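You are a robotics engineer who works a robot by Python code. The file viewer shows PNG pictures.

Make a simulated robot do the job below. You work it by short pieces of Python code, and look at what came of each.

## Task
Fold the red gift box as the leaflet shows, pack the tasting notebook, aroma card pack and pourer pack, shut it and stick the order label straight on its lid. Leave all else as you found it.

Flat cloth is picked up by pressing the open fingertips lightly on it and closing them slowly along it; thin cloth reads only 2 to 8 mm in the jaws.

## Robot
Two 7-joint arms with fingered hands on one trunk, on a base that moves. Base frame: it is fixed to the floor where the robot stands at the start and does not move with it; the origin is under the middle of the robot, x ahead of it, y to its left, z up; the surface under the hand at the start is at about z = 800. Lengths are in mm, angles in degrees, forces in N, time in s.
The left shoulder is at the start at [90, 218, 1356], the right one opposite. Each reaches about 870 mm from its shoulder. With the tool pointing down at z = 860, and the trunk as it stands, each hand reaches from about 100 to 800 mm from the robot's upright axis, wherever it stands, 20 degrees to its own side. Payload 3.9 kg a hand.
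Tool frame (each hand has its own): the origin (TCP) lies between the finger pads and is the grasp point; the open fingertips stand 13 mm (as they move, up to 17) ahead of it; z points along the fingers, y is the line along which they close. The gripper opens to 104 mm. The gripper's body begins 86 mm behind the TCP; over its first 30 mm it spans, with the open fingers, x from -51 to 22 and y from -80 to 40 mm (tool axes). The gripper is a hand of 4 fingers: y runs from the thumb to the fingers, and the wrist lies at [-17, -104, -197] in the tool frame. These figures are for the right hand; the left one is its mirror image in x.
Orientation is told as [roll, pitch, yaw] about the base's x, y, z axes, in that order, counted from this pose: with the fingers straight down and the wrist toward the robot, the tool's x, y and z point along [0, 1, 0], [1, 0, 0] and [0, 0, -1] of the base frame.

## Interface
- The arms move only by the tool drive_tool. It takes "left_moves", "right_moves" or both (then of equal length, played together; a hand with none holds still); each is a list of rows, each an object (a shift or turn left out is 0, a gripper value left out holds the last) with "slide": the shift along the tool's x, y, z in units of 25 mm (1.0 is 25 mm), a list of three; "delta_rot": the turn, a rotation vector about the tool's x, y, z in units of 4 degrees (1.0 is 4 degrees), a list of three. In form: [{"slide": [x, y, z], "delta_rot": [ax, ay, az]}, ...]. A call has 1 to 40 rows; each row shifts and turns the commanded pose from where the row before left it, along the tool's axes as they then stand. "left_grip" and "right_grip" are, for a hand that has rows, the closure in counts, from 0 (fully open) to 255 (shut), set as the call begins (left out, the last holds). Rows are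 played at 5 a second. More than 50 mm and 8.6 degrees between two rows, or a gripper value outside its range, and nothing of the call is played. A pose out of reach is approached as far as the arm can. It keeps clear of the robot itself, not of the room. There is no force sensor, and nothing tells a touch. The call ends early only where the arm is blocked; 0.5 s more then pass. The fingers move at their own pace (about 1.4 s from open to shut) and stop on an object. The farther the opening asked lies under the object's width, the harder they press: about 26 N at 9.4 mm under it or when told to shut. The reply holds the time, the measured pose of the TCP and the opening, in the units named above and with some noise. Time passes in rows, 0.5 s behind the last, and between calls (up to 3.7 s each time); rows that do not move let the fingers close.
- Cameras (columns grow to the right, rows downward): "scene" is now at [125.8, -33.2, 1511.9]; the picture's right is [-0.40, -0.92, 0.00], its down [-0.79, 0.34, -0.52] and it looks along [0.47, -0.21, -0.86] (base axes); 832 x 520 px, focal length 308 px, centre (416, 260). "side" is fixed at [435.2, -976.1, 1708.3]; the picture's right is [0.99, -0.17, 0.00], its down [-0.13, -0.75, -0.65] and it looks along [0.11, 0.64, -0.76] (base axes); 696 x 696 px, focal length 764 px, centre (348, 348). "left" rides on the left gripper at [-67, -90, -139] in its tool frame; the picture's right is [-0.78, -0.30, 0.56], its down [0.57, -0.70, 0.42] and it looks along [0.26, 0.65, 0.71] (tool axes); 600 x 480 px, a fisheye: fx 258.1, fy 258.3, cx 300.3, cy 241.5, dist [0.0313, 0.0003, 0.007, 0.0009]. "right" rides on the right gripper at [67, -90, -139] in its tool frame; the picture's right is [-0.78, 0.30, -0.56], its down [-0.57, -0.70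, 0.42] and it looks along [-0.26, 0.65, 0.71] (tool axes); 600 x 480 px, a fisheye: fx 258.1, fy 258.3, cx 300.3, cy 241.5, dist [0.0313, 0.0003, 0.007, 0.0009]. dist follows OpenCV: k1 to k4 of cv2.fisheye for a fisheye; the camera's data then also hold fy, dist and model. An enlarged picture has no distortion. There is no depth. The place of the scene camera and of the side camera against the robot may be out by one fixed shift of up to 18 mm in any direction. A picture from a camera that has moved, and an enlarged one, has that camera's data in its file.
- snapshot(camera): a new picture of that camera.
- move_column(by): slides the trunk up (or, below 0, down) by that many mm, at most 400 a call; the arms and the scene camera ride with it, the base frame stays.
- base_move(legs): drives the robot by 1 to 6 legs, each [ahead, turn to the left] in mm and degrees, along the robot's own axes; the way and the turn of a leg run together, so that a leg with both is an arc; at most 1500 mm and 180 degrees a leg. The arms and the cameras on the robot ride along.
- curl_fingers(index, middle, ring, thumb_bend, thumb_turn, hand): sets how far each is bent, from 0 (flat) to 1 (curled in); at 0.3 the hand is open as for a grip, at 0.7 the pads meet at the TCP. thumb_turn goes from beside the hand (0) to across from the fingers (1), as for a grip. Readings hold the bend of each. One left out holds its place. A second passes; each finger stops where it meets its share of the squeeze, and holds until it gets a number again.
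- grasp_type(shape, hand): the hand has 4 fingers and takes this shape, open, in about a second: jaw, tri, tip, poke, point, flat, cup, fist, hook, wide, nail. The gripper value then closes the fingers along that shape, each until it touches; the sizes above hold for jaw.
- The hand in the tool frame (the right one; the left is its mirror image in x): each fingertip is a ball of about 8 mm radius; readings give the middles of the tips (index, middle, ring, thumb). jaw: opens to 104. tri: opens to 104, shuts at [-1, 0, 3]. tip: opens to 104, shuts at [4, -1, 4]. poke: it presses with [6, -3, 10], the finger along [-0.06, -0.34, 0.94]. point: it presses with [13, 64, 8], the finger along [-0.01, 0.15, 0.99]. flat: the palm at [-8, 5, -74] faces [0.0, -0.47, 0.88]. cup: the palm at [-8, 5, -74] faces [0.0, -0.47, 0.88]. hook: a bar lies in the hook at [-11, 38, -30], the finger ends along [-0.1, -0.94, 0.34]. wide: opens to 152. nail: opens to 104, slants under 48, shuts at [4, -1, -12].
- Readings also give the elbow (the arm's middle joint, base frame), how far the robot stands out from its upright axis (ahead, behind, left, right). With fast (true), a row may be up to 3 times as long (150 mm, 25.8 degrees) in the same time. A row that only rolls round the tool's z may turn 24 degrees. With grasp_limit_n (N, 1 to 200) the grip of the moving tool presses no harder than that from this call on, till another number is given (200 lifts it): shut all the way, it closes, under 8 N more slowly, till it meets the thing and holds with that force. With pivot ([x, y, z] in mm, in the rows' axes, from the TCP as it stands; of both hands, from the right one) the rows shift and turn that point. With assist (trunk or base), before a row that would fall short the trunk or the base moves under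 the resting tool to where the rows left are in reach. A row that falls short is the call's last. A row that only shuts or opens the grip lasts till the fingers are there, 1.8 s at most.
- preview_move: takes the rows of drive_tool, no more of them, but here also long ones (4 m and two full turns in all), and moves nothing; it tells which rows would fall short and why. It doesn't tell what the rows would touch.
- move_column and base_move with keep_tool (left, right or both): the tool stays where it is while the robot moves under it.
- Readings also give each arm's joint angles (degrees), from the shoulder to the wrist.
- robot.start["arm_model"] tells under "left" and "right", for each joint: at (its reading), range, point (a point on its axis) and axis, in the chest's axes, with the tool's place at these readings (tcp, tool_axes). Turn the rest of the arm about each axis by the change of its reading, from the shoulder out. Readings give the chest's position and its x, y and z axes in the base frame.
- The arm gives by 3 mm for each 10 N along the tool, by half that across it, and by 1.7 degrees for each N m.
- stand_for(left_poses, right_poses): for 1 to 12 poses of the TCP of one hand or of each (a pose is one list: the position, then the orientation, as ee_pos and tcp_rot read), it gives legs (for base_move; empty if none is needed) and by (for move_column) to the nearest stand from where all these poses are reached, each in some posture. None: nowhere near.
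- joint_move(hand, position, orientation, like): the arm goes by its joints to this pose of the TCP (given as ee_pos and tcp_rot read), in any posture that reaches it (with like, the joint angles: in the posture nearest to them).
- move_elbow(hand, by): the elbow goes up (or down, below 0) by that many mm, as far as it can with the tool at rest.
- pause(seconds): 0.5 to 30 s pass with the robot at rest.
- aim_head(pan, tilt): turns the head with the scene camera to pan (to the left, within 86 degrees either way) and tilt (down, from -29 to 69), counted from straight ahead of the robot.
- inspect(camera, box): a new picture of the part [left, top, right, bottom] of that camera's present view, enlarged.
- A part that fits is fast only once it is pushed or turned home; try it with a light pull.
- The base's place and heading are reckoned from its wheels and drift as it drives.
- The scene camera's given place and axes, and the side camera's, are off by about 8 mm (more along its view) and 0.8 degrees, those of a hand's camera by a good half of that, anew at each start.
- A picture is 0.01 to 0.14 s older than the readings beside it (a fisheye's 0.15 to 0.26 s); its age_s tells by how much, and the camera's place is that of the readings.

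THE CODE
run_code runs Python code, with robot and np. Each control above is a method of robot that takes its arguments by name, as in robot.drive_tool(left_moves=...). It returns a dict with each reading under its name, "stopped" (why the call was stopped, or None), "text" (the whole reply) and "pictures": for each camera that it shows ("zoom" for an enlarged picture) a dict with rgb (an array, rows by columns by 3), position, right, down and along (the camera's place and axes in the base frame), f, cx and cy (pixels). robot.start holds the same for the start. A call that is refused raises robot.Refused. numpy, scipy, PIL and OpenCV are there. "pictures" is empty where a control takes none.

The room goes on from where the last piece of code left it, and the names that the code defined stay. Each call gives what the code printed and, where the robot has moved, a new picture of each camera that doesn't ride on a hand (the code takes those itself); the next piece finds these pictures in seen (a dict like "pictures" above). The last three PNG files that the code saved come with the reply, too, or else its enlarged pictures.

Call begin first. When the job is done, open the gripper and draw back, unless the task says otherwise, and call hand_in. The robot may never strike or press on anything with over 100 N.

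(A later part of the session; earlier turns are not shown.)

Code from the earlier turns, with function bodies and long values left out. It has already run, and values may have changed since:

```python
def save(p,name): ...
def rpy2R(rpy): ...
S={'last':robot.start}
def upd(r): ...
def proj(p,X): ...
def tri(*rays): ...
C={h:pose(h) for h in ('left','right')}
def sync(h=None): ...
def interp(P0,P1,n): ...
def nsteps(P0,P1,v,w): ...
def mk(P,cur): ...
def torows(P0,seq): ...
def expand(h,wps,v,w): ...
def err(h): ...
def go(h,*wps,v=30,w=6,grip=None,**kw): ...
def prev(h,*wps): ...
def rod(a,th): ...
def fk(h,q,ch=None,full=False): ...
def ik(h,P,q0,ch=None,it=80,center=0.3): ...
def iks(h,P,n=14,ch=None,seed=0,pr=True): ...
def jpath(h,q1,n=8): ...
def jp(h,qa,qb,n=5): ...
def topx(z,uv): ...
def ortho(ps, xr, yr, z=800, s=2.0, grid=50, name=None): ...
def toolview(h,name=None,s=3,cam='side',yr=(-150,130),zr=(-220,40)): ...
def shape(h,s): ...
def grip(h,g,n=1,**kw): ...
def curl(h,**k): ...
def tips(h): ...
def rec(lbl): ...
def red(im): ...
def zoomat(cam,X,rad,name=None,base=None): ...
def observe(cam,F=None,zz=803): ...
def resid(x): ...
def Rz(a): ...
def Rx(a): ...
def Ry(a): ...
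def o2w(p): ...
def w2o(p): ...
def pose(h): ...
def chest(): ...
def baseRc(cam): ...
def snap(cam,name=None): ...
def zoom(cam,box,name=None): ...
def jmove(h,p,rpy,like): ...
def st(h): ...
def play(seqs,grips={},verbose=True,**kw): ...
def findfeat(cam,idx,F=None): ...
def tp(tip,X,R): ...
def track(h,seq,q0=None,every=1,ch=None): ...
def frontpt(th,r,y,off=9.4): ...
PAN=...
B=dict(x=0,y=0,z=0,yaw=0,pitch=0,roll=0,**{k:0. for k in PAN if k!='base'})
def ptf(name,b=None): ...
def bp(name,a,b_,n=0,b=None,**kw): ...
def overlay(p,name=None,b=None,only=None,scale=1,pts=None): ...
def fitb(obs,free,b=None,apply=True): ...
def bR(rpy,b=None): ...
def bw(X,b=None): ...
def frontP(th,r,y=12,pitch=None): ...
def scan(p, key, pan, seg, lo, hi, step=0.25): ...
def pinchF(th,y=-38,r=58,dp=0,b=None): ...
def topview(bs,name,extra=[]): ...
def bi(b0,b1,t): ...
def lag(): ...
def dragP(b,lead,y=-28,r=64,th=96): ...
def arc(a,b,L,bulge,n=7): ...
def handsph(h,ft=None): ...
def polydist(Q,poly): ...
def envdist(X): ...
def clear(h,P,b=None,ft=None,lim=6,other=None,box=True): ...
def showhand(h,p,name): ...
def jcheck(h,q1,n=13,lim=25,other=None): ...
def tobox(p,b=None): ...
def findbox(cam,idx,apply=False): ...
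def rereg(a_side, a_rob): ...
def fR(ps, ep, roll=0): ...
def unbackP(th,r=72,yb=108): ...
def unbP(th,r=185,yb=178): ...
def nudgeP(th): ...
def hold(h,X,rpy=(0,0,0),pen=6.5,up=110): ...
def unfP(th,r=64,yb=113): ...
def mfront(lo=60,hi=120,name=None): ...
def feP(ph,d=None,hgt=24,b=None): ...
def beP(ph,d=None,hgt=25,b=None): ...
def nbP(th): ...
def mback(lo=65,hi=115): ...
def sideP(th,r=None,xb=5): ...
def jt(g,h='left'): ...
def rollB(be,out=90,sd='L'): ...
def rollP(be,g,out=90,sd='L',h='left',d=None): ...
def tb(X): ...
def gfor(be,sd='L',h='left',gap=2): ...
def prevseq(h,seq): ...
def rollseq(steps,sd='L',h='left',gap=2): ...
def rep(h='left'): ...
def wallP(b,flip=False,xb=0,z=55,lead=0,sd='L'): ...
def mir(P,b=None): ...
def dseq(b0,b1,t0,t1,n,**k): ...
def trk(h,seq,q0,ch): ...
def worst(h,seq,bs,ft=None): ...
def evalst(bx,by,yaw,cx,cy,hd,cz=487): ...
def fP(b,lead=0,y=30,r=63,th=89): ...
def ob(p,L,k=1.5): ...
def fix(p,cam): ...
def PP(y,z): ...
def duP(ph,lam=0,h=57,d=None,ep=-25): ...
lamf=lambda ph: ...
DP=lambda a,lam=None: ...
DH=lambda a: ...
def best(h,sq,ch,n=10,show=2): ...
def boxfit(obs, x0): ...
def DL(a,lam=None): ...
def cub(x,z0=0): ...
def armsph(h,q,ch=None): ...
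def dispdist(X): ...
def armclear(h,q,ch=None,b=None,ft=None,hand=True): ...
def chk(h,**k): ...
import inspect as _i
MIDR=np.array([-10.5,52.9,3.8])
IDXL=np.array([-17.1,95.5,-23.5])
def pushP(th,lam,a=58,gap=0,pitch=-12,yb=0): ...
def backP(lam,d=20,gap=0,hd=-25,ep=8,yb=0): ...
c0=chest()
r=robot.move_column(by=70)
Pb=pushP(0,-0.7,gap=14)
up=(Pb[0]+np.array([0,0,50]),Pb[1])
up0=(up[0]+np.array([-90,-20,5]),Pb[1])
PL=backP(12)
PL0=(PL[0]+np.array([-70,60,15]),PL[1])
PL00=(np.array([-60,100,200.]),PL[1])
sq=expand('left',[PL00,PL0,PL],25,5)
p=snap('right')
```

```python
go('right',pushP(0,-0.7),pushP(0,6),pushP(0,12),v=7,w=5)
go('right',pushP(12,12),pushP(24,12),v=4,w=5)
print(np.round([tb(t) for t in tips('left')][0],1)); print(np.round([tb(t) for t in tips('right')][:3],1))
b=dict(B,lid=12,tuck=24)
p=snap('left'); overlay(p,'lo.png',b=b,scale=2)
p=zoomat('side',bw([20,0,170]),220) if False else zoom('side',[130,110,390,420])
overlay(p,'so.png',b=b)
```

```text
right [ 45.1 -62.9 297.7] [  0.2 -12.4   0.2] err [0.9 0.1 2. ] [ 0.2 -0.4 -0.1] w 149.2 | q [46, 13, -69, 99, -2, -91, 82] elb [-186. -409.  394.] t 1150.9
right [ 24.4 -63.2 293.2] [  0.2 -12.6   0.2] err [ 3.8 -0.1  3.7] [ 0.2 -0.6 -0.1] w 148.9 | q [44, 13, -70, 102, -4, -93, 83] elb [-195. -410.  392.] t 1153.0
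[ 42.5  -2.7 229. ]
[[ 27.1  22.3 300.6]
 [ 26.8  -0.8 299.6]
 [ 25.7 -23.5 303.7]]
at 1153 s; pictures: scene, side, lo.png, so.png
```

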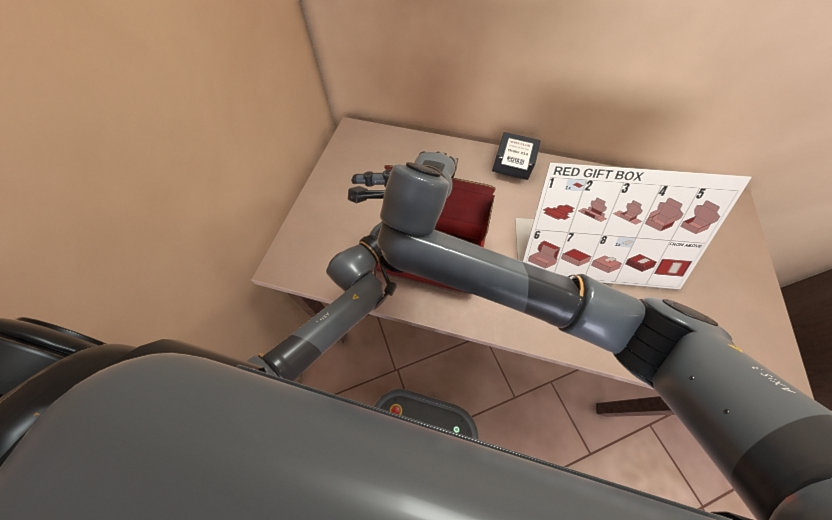

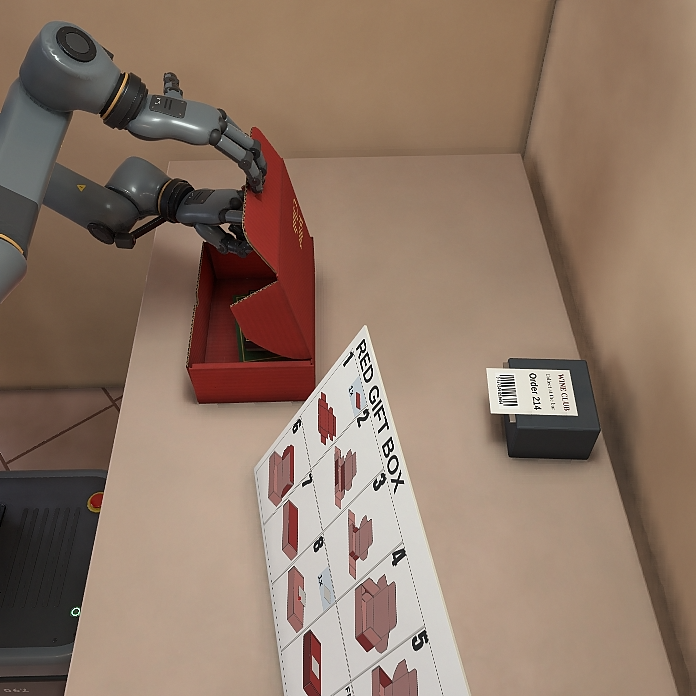

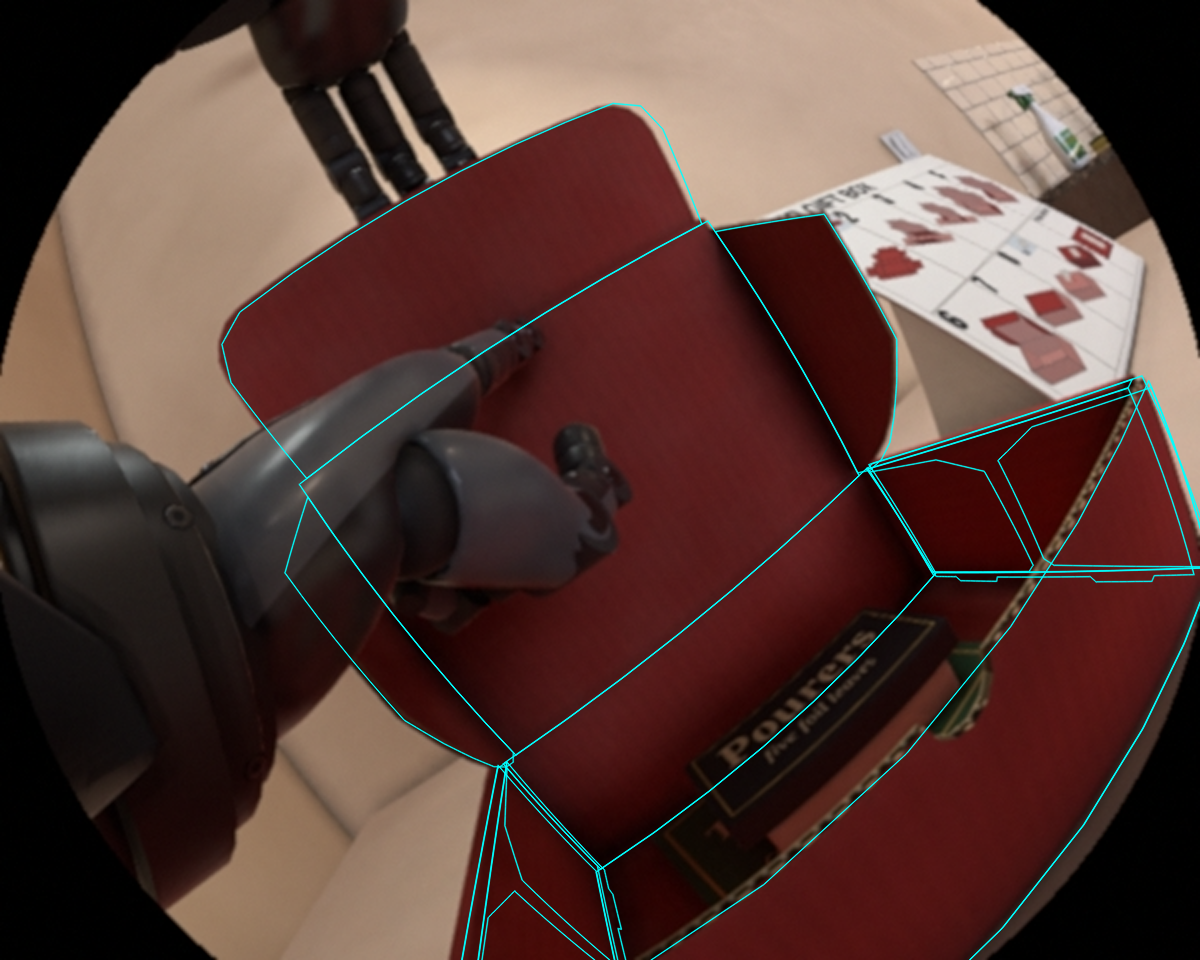

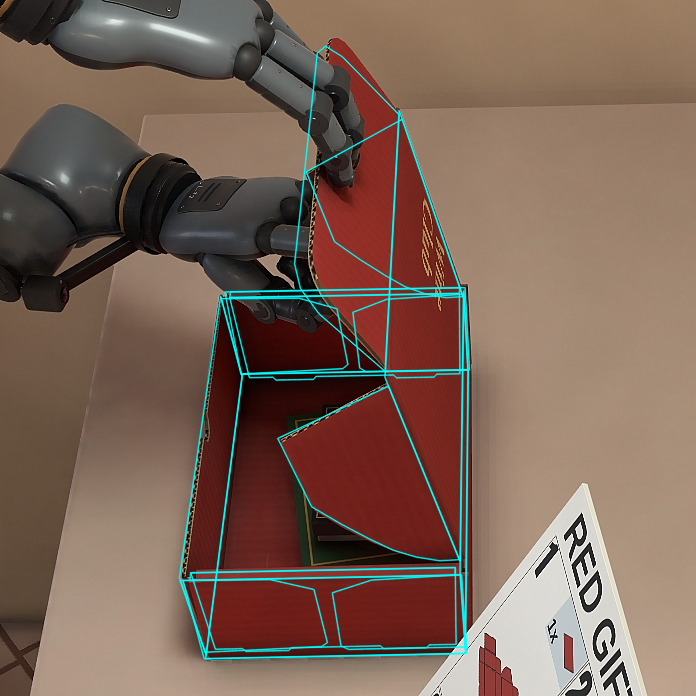

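```python
for th in (40,56,72):
    go('right',pushP(th-8,12),pushP(th,12),v=5,w=5,verbose=False)
    print(th,np.round([tb(t) for t in tips('left')][0],1),np.round([tb(t) for t in tips('right')][1],1),np.round(tb(bp('tuck',389,0,-9.4,lid=12,tuck=th)),1))
    if tb(tips('left')[0])[2]>236: break
b=dict(B,lid=12,tuck=th)
p=snap('left'); overlay(p,'lo.png',b=b,scale=2)
p=zoom('side',[130,110,390,420]); overlay(p,'so.png',b=b)
```

```text
40 [ 43.1  -1.4 223.8] [ 14.4   0.6 292.9] [ 10.3  -0.  287.4]
56 [ 44.9  -2.3 224.5] [  3.4   0.2 281.8] [ -0.1  -0.  274.7]
72 [ 44.3  -0.8 221.7] [ -5.5  -0.5 262.3] [ -6.5   0.  259.7]
at 1158 s; pictures: scene, side, lo.png, so.png
```

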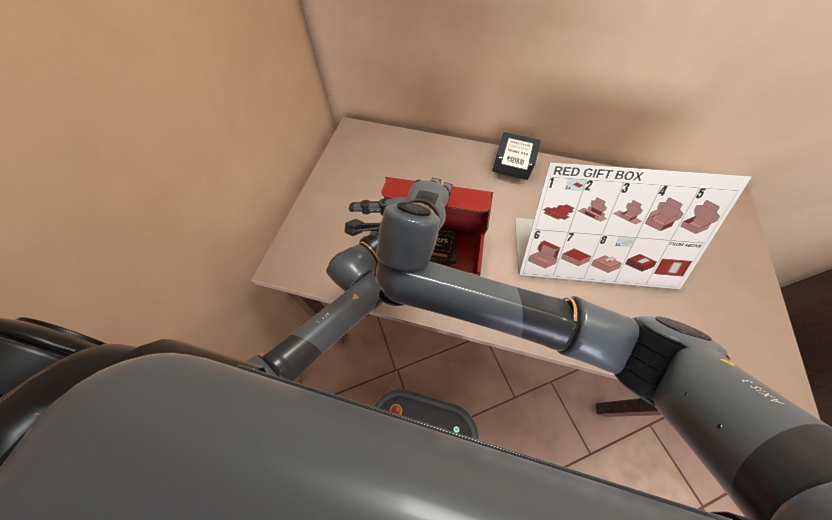

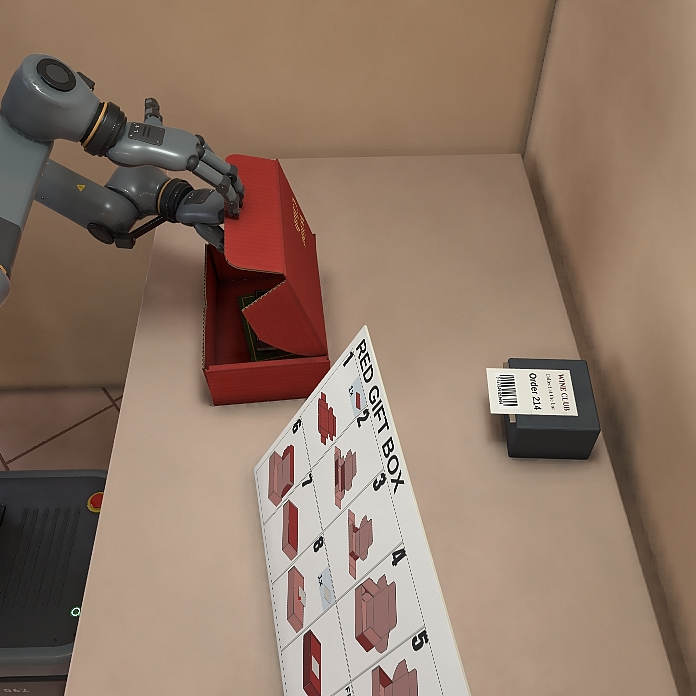

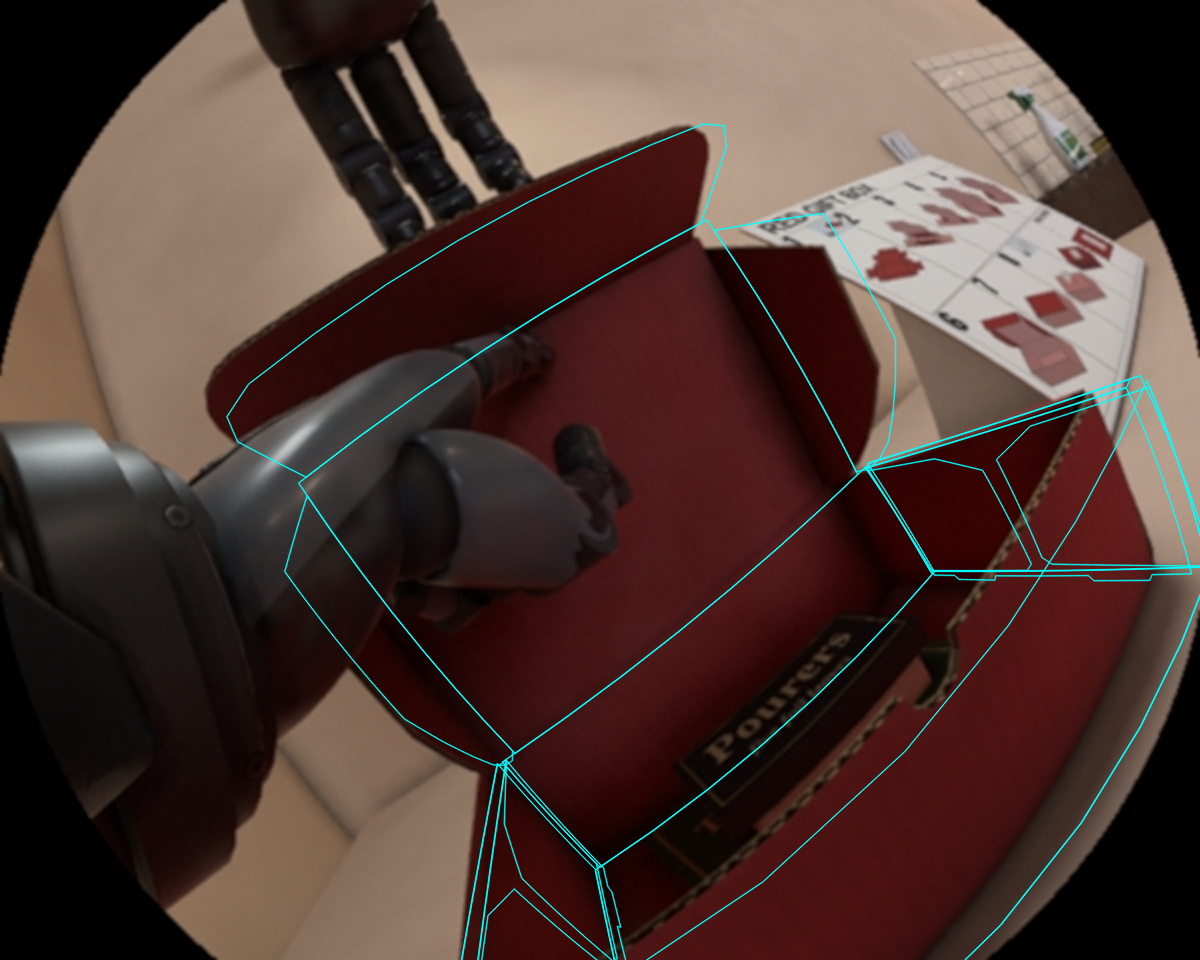

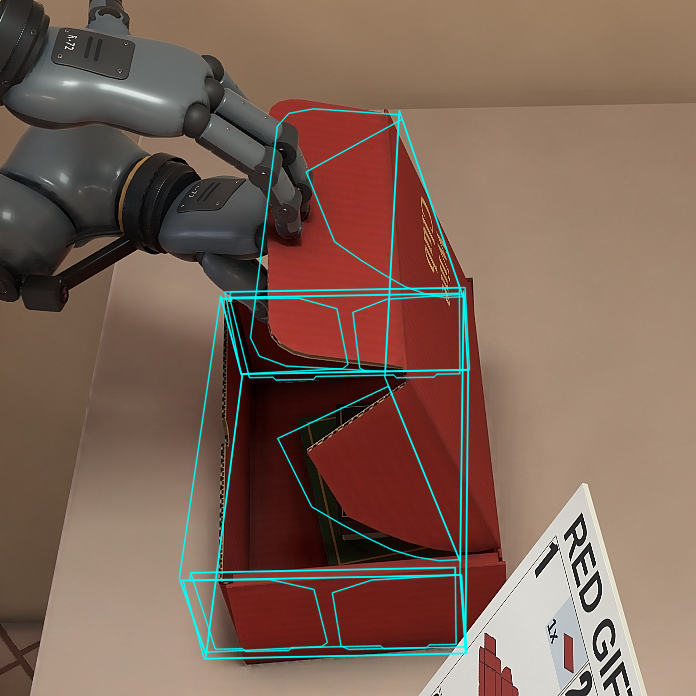

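```python
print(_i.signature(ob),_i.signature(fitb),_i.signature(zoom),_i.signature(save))
print({k:PAN[k] for k in ('base','back','outR','outL','spR','inR','duR')})
pz1=zoom('side',[190,240,350,420]); save(pz1,'z1.png')
pz2=zoom('side',[190,130,350,310]); save(pz2,'z2.png')
pl=snap('left'); 
from PIL import Image
Image.fromarray(pl['rgb']).resize((1200,960),Image.LANCZOS).save('l2.png')
```

```text
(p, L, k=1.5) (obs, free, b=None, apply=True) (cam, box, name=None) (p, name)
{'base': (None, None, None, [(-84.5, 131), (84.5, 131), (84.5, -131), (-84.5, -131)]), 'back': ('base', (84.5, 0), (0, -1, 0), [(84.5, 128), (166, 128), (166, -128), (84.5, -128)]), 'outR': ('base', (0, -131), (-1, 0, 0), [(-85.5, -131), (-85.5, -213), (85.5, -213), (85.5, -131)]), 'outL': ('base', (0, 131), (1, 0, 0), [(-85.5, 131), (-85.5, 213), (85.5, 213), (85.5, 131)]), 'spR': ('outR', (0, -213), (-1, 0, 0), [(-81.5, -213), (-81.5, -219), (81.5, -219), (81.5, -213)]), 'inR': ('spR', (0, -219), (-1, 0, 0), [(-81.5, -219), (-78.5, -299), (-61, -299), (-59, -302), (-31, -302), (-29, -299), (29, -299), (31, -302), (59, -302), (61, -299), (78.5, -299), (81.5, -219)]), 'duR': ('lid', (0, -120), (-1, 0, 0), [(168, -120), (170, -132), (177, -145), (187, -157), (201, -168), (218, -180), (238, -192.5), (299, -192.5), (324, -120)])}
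at 1158 s; pictures: z1.png, z2.png, l2.png
```

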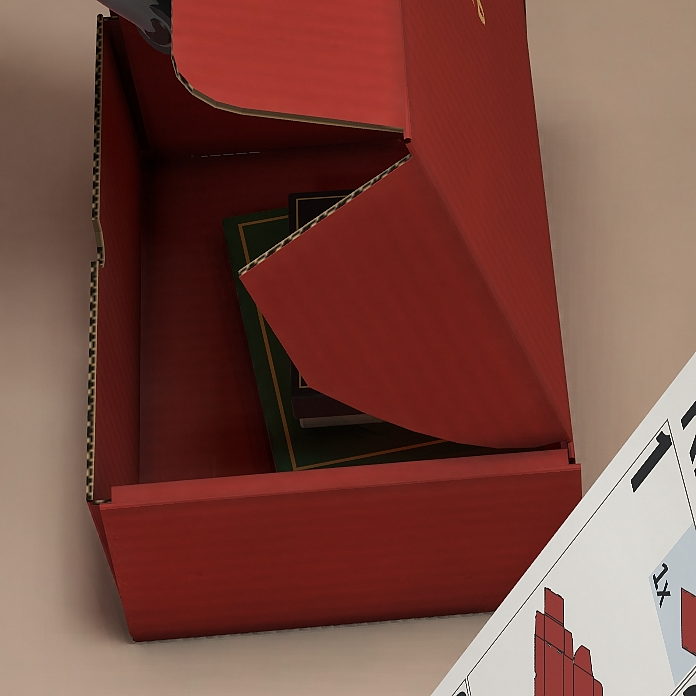

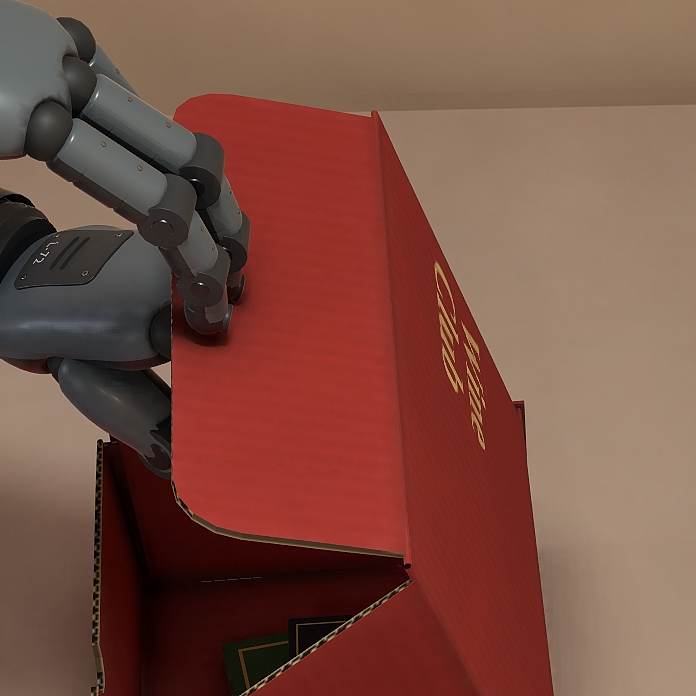

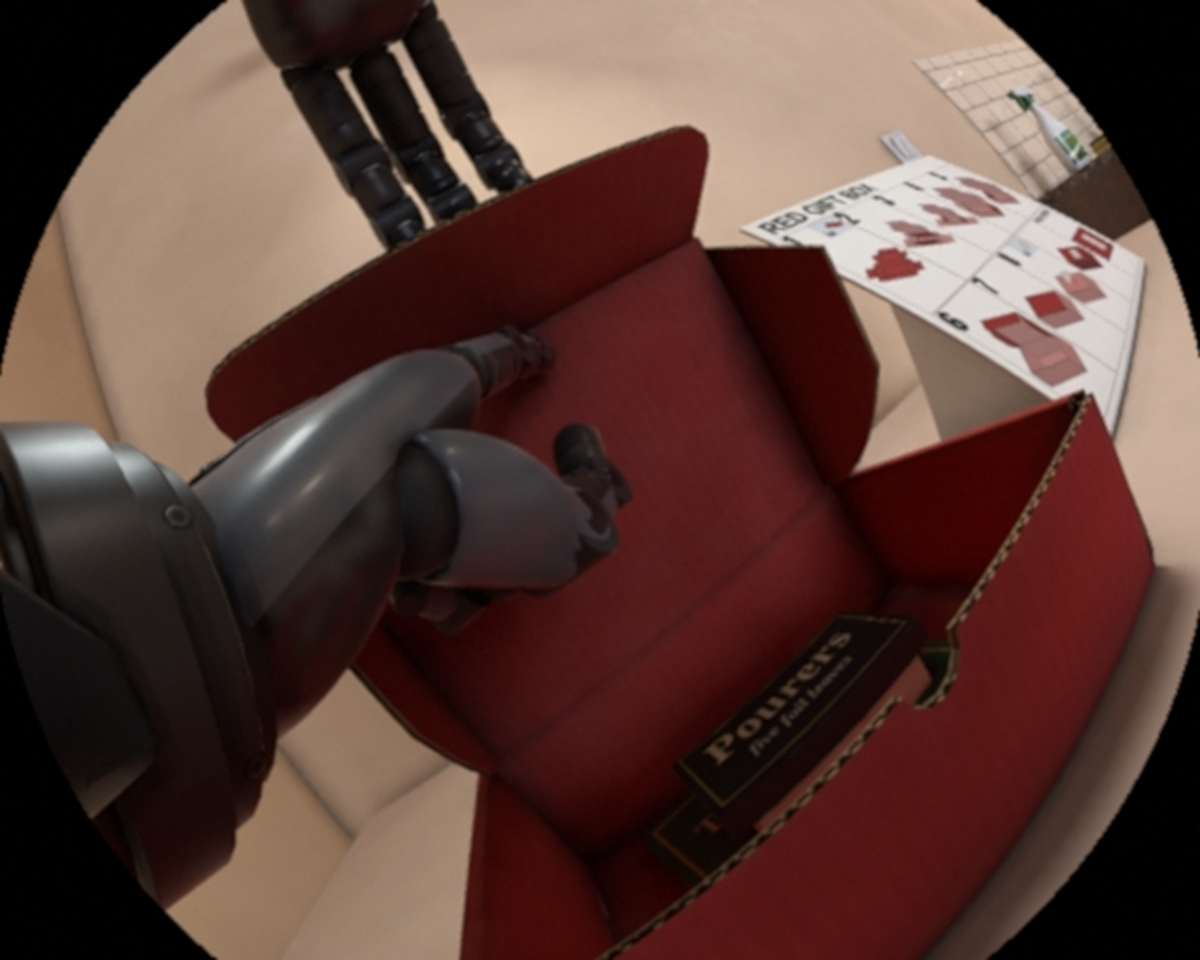

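```python
o=ob(pz1,[((133,641),('outR',-85.5,-131,-1.4)),((102,506),('outR',-85.5,-213,-1.4)),((581,466),('outR',85.5,-213,-1.4)),((90,500),('front',-165.5,-128,0)),((240,274),('duR',299,-192.5,0)),((411,155),('duR',324,-120,0)),((408,141),('lid',331,-120,0))],k=1)
o+=ob(pz2,[((375,112),('lid',331,120,0)),((523,402),('back',166,128,-1.4)),((100,441),('front',-165.5,128,0)),((216,531),('tuck',385,-115.5,0)),((174,487),('tuck',406,-95,0)),((192,515),('tuck',400,-109,0))],k=1)
o+=ob(pl,[((1153,566),('front',-84.5,-128,-1.4)),((1088,393),('front',-165.5,-128,0)),((827,247),('duR',299,-192.5,0)),((878,365),('duR',238,-192.5,0)),((697,239),('lid',331,-120,0))],k=2)
b=dict(B,lid=14,tuck=65)
b=fitb(o,['x','y','yaw','lid','tuck','front','duR'],b=b,apply=False)
print(b)
```

```text
{'x': 65.4, 'y': -70.2, 'yaw': 5.0, 'lid': 17.7, 'tuck': 56.8, 'front': 86.6, 'duR': 85.9} res [0.7 0.9 1.  0.5 1.7 0.6 1.  1.3 2.  0.7 6.6 1.6 1.1 0.7 0.7 1.  2.2 0.6]
None
at 1158 s; pictures: none, as the robot has not moved
```

```python
B.update(lid=14,tuck=65); fitb(o,['x','y','yaw','lid','tuck','front','duR'])
def topanel(name,X,b=None,**kw):
    O=bp(name,0,0,0,b=b,**kw); ea=bp(name,1,0,0,b=b,**kw)-O; eb=bp(name,0,1,0,b=b,**kw)-O; en=bp(name,0,0,1,b=b,**kw)-O
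    d=np.array(X)-O; return np.array([d@ea,d@eb,d@en])
for t in tips('right')[:3]: print(np.round(topanel('tuck',t),1))
print(np.round(topanel('lid',tips('left')[0]),1))
cpt=topanel('tuck',C['right'][0]+C['right'][1]@MIDR); print('cmd',cpt)
def pushQ(th,lam,dn=0):
    X=bp('tuck',cpt[0],cpt[1],cpt[2]-dn,lid=lam,tuck=th)
    R=C['right'][1]
    return (X-R@MIDR,R)
lam=B['lid']
go('right',pushQ(62,lam),pushQ(68,lam),v=4)
PLr=(C['left'][0]+np.array([-75,40,-18]),C['left'][1])
print(clear('left',PLr,lim=15))
go('left',(C['left'][0]+np.array([-12,5,-6]),C['left'][1]),v=4)
p=zoom('side',[130,110,390,420]); overlay(p,'so.png',b=dict(B,tuck=68))
```

```text
{'x': 65.4, 'y': -70.2, 'yaw': 5.0, 'lid': 17.7, 'tuck': 56.8, 'front': 86.6, 'duR': 85.9} res [0.7 0.9 1.  0.5 1.7 0.6 1.  1.3 2.  0.7 6.6 1.6 1.1 0.7 0.7 1.  2.2 0.6]
[391.9  20.1  -7.2]
[391.   -2.   -6.4]
[396.5 -24.1  -7.8]
[315.5  -6.4  11.8]
cmd [391.2  -1.4  -3.6]
right [-11.6 -62.1 243.7] [  0.3 -12.9   0.2] err [0.7 1.5 2.7] [ 0.3 -0.9 -0.1] w 150.0 | q [39, 14, -77, 101, -10, -91, 88] elb [-218. -420.  373.] t 1159.1
{}
left [ 50.5 -36.8 127.4] [ -0.2 -49.8 -24.8] err [ 0.1 -2.2 -1.1] [-0.   0.2 -0.3] w 50.6 | q [-11, 19, -26, 87, 2, 18, 10] elb [-453.  123.  314.] t 1160.6
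at 1161 s; pictures: scene, side, so.png
```

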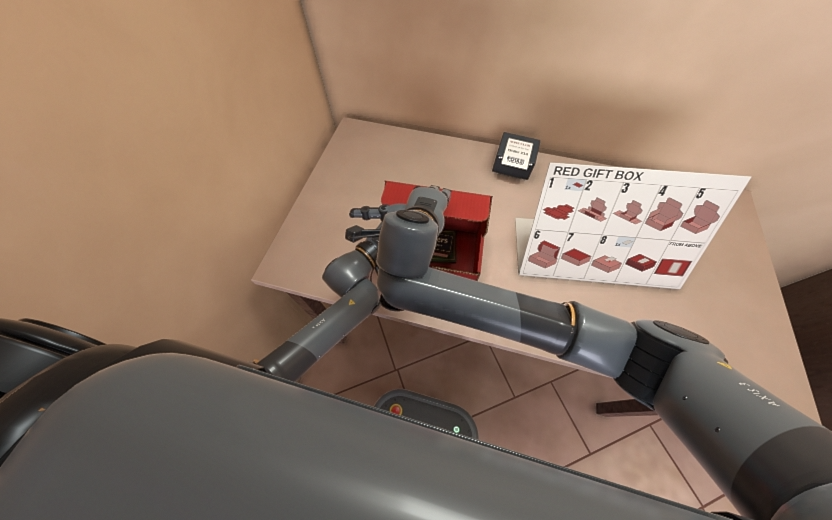

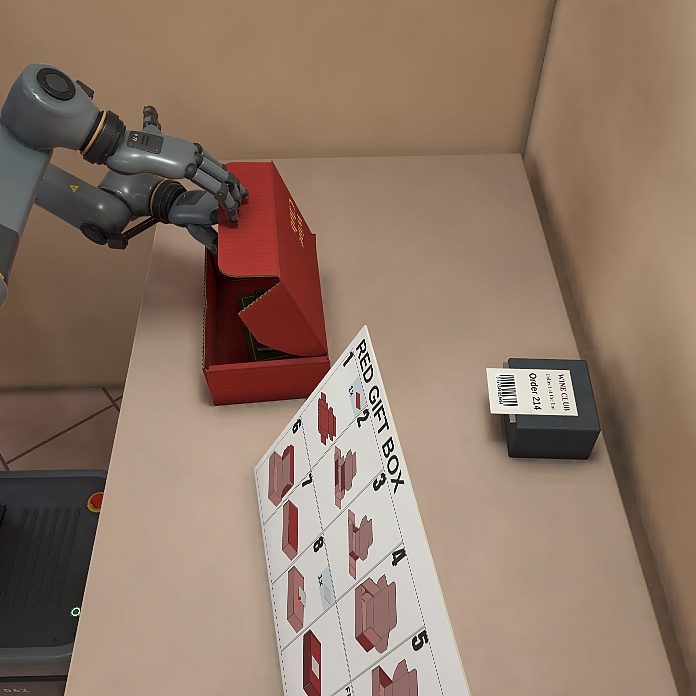

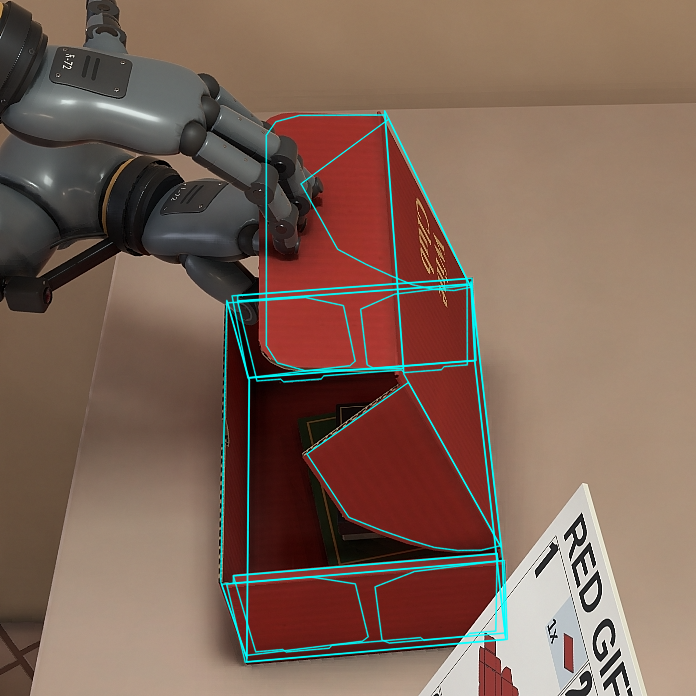

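```python
PLr2=(np.array([-70,90,135.]),C['left'][1])
go('left',PLr,PLr2,v=18)
for th in (82,94,106):
    go('right',pushQ(th-6,lam),pushQ(th,lam),v=4,verbose=False)
    print(th,[np.round(topanel('tuck',t,tuck=th),1) for t in tips('right')[:3]])
p=zoom('side',[130,110,390,420]); overlay(p,'so.png',b=dict(B,tuck=106))
p=snap('left'); overlay(p,'lo.png',b=dict(B,tuck=106),scale=2)
```

```text
left [-69.7  88.9 135.7] [ -0.2 -49.8 -24.8] err [ 0.3 -1.1  0.7] [-0.   0.2 -0.3] w 50.6 | q [-31, 36, -20, 97, 3, 32, 18] elb [-548.  194.  375.] t 1163.9
82 [array([376.3,  21.4, -11.2]), array([382. ,  -1. ,  -9.5]), array([389.8, -23.5, -12.1])]
94 [array([376.2,  21. ,  -7.9]), array([391.9,  -0.8,  -6.7]), array([390.7, -23.7, -11.1])]
106 [array([375.8,  19.3,  -2.6]), array([385.4,  -3.2,  -2.4]), array([388.3, -25.7,  -9.4])]
at 1169 s; pictures: scene, side, so.png, lo.png
```

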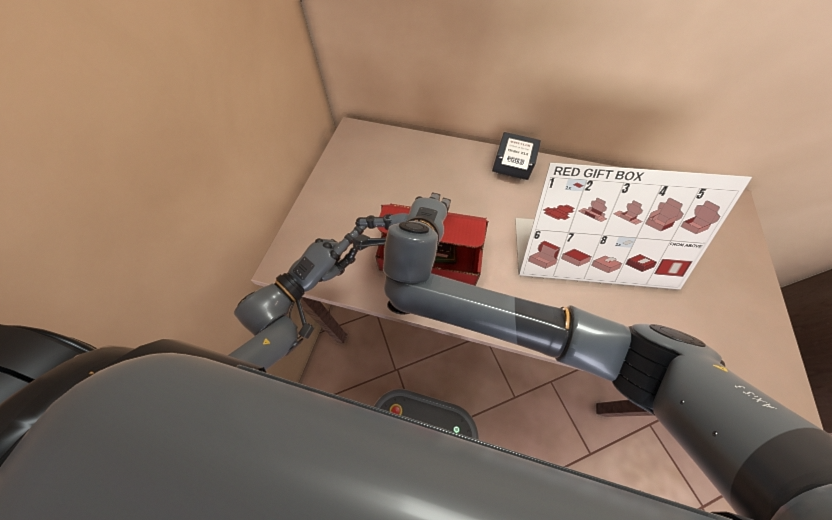

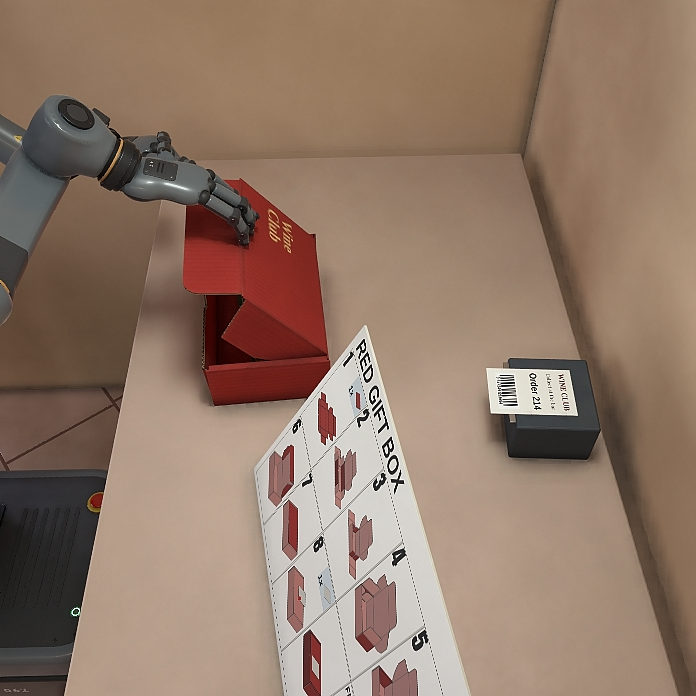

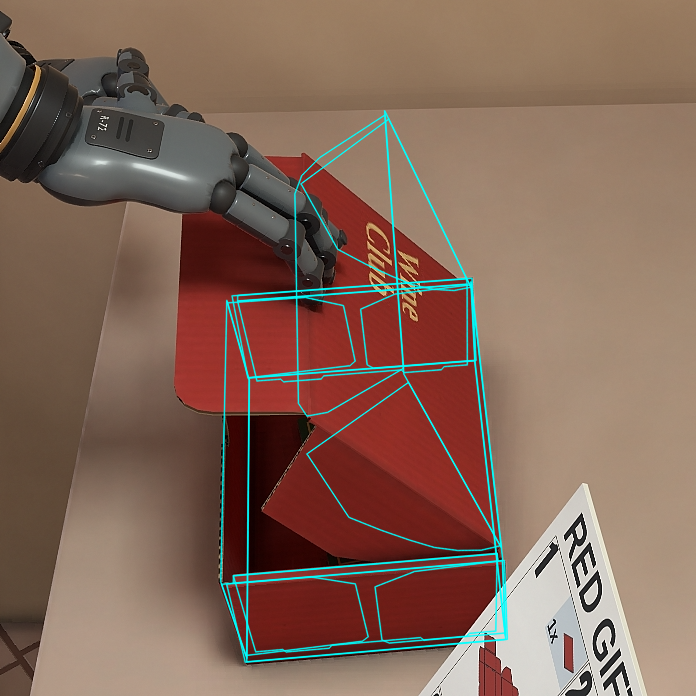

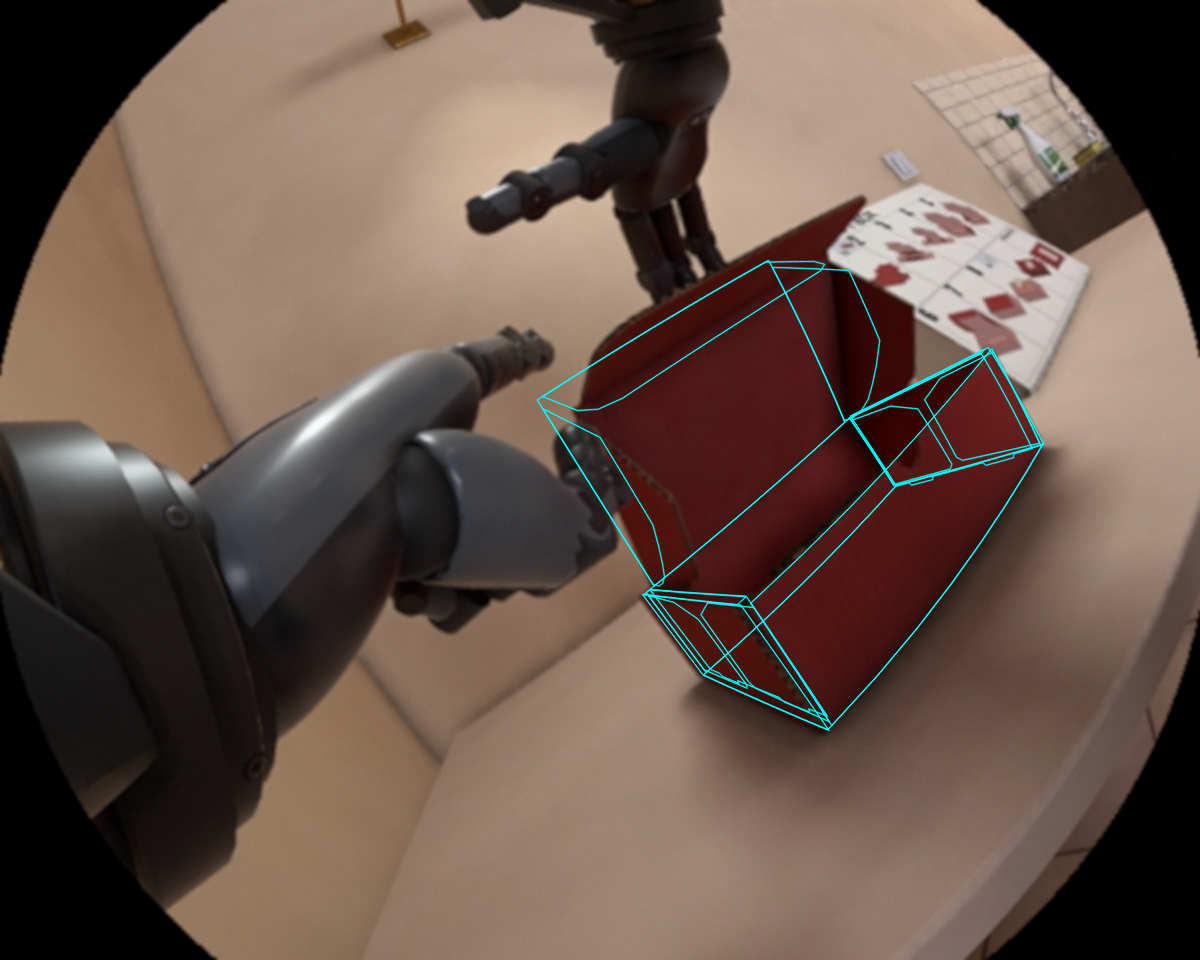

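```python
go('left',(np.array([-70,190,160.]),C['left'][1]),v=25)
P=C['right']
go('right',(P[0]+np.array([8,0,35]),P[1]),(P[0]+np.array([10,0,80]),P[1]),v=7)
go('right',(P[0]+np.array([10,0,130]),P[1]),v=15)
go('right',(P[0]+np.array([-110,-20,130]),rpy2R([0,-35,0])),v=20)
pz1=zoom('side',[150,110,390,420]); save(pz1,'z1.png')
pl=snap('left'); Image.fromarray(pl['rgb']).resize((1200,960),Image.LANCZOS).save('l2.png')
pr=snap('right'); Image.fromarray(pr['rgb']).resize((1200,960),Image.LANCZOS).save('r2.png')
```

```text
left [-67.1 190.3 157.5] [ -0.2 -49.8 -24.8] err [ 2.9  0.3 -2.5] [-0.   0.2 -0.3] w 50.6 | q [-30, 47, -15, 91, 7, 41, 26] elb [-536.  239.  411.] t 1170.6
right [  5.3 -62.5 284.7] [  0.3 -12.4   0.1] err [0.  0.4 2.2] [ 0.3 -0.4 -0.2] w 152.7 | q [42, 13, -72, 103, -6, -94, 84] elb [-203. -415.  384.] t 1173.9
right [  6.3 -61.  333.7] [  0.5 -12.3   0.2] err [1.  1.8 1.2] [ 0.5 -0.3 -0. ] w 152.7 | q [45, 12, -68, 107, -3, -100, 81] elb [-191. -408.  395.] t 1175.1
right [-114.2  -81.5  332.6] [  0.4 -35.2  -0.2] err [0.4 1.4 0.1] [ 0.3 -0.2  0. ] w 152.7 | q [35, 14, -91, 117, -40, -110, 89] elb [-240. -426.  355.] t 1177.0
at 1177 s; pictures: scene, side, z1.png, l2.png, r2.png
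```

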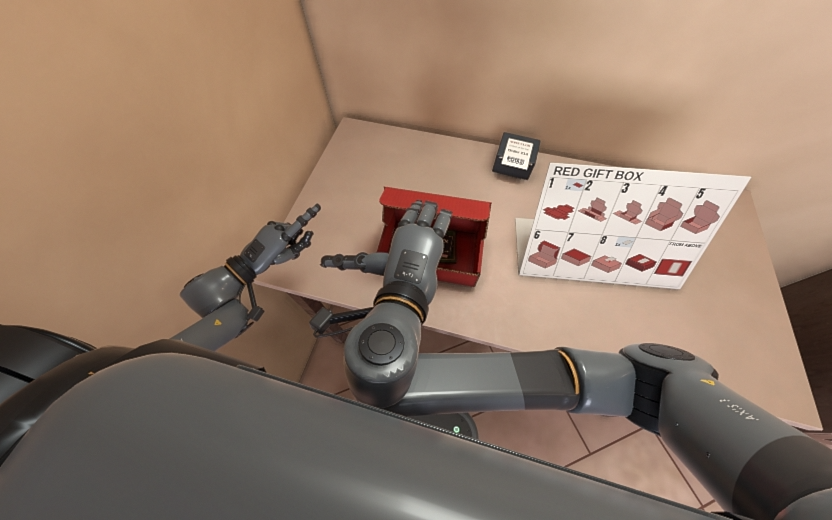

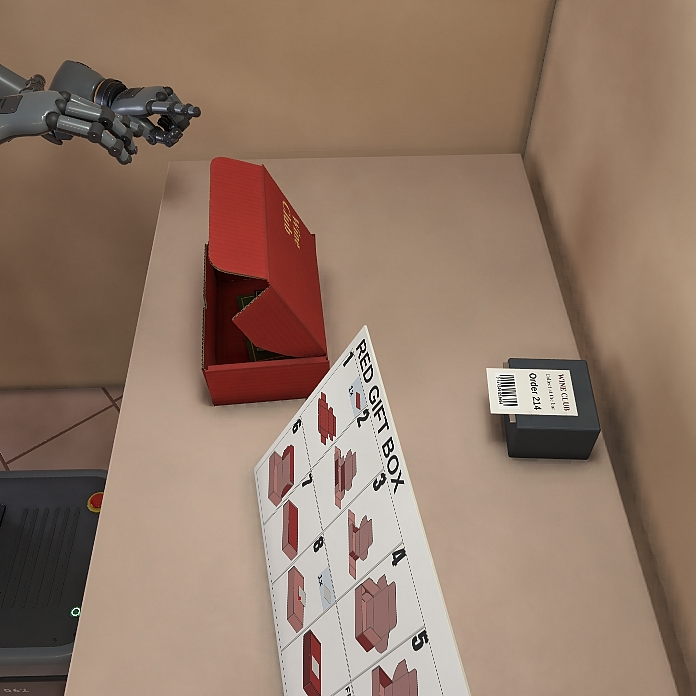

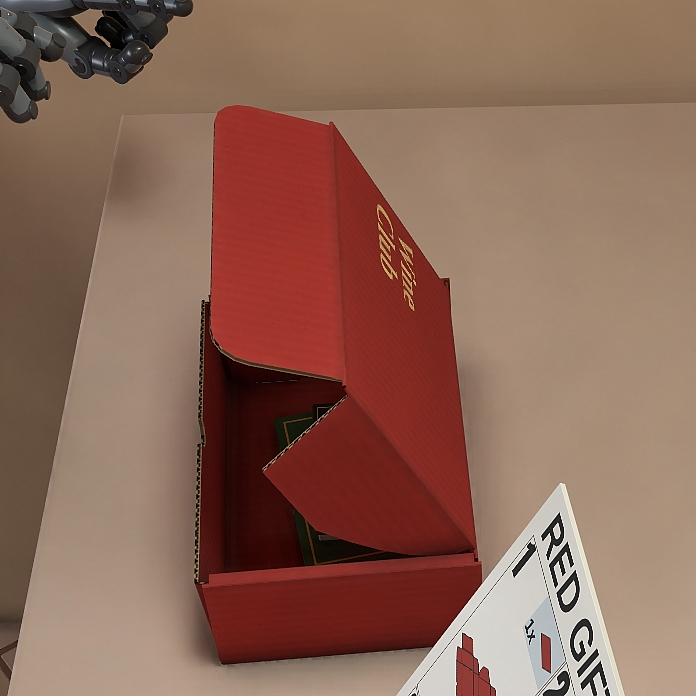

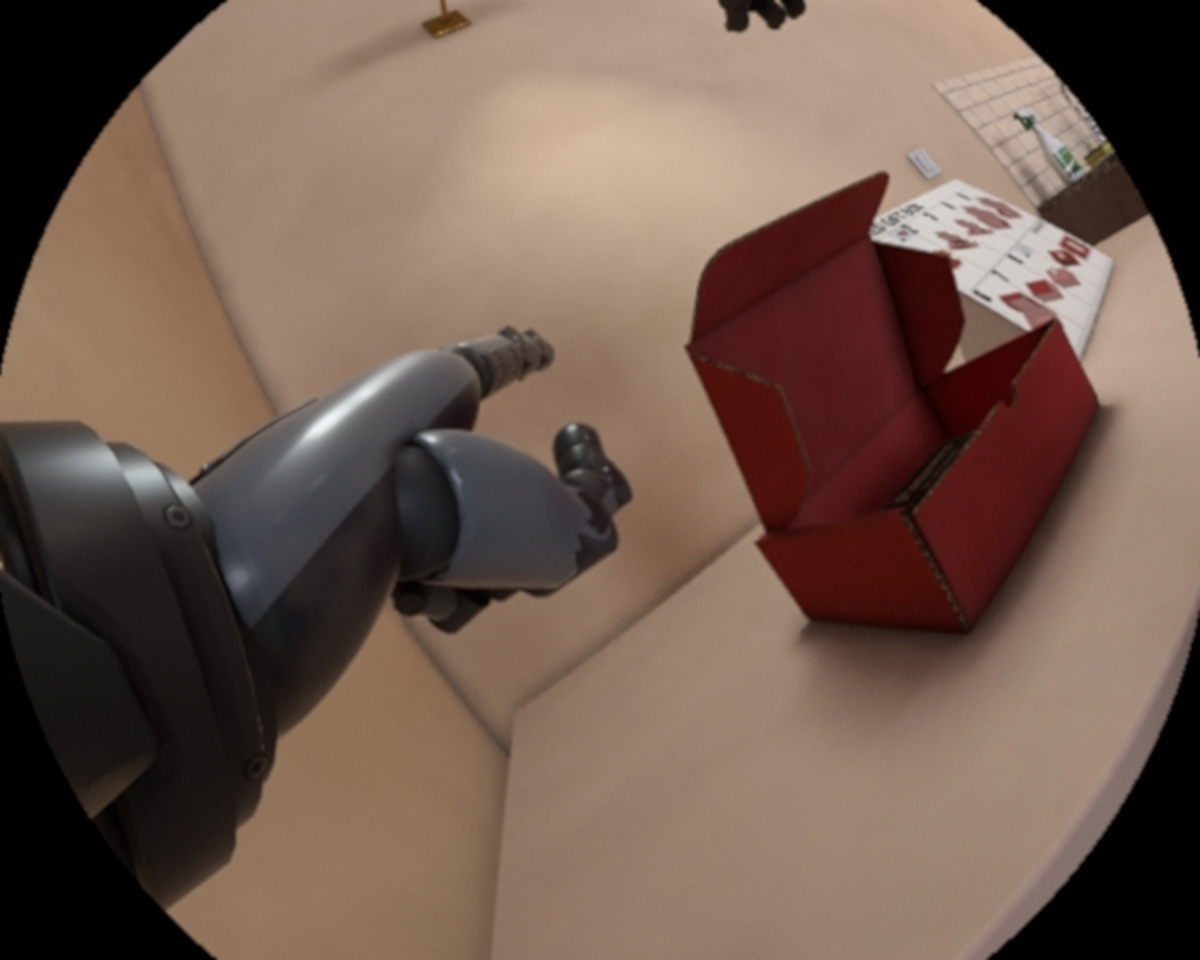

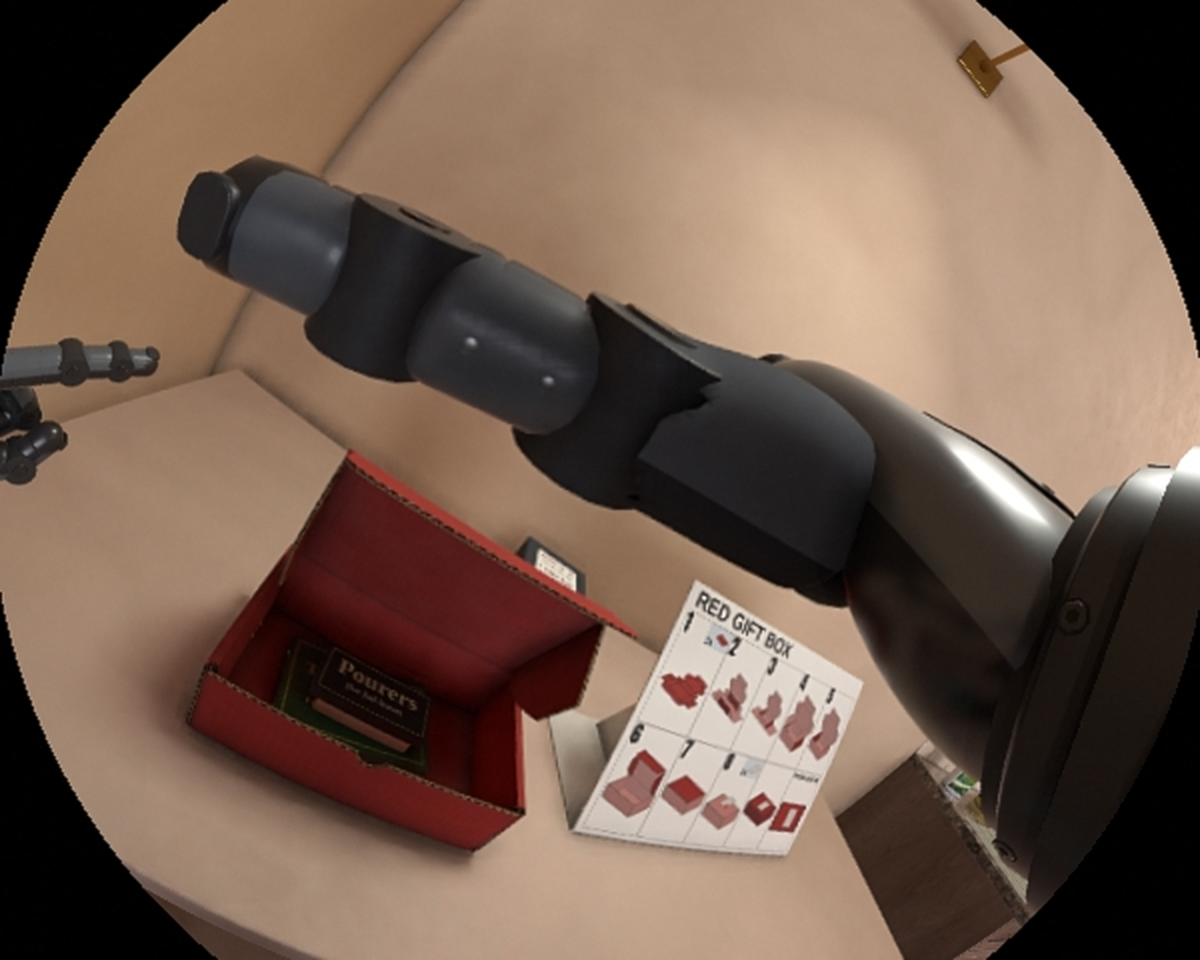

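```python
o=ob(pz1,[((222,662),('outR',-85.5,-131,-1.4)),((203,587),('outR',-85.5,-213,-1.4)),((481,563),('outR',85.5,-213,-1.4)),((197,582),('front',-165.5,-128,0)),((264,470),('duR',299,-192.5,0)),((346,396),('duR',324,-120,0)),((345,386),('lid',331,-120,0)),((332,124),('lid',331,120,0)),((449,279),('back',166,128,-1.4)),((204,302),('front',-165.5,128,0)),((235,360),('tuck',385,-115.5,0)),((212,337),('tuck',406,-95,0))],k=1)
o+=ob(pl,[((969,630),('front',-84.5,128,-1.4)),((811,619),('outL',85.5,131,-1.4)),((757,543),('outL',85.5,213,-1.4)),((687,347),('lid',331,120,0)),((781,387),('duL',299,192.5,0)),((1099,403),('front',-84.5,-128,-1.4)),((1057,320),('front',-165.5,-128,0)),((947,255),('duR',299,-192.5,0))],k=2)
o+=ob(pr,[((477,849),('front',-84.5,-128,-1.4)),((522,813),('front',-165.5,-128,0)),((189,722),('front',-84.5,128,-1.4)),((209,667),('front',-165.5,128,0))],k=2)
B.update(lid=26,tuck=42); fitb(o,['x','y','yaw','lid','tuck','front','duR','duL'])
shape('right','flat'); r=robot.pause(seconds=2); upd(r)
p_,R_=pose('right'); FT=(tips('right')-p_)@R_; print(np.round(FT,1),S['last']['right_bend'])
```

```text
{'x': 64.9, 'y': -71.1, 'yaw': 4.7, 'lid': 25.2, 'tuck': 45.9, 'front': 87.5, 'duR': 87.9, 'duL': 95.1} res [1.7 1.1 0.9 0.5 1.1 2.1 1.4 0.4 2.6 2.  7.2 2.3 1.  2.8 1.8 1.7 1.5 2.3 1.7 3.3 5.8 2.5 4.2 2.2]
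[[ 16.9  96.1 -23.9]
 [-11.  104.3 -19.3]
 [-39.5  96.8 -23.5]
 [ 40.4  56.2 -47.3]] [0.0, 0.0, 0.0, 0.33, 0.0]
at 1180 s; pictures: scene, side
```

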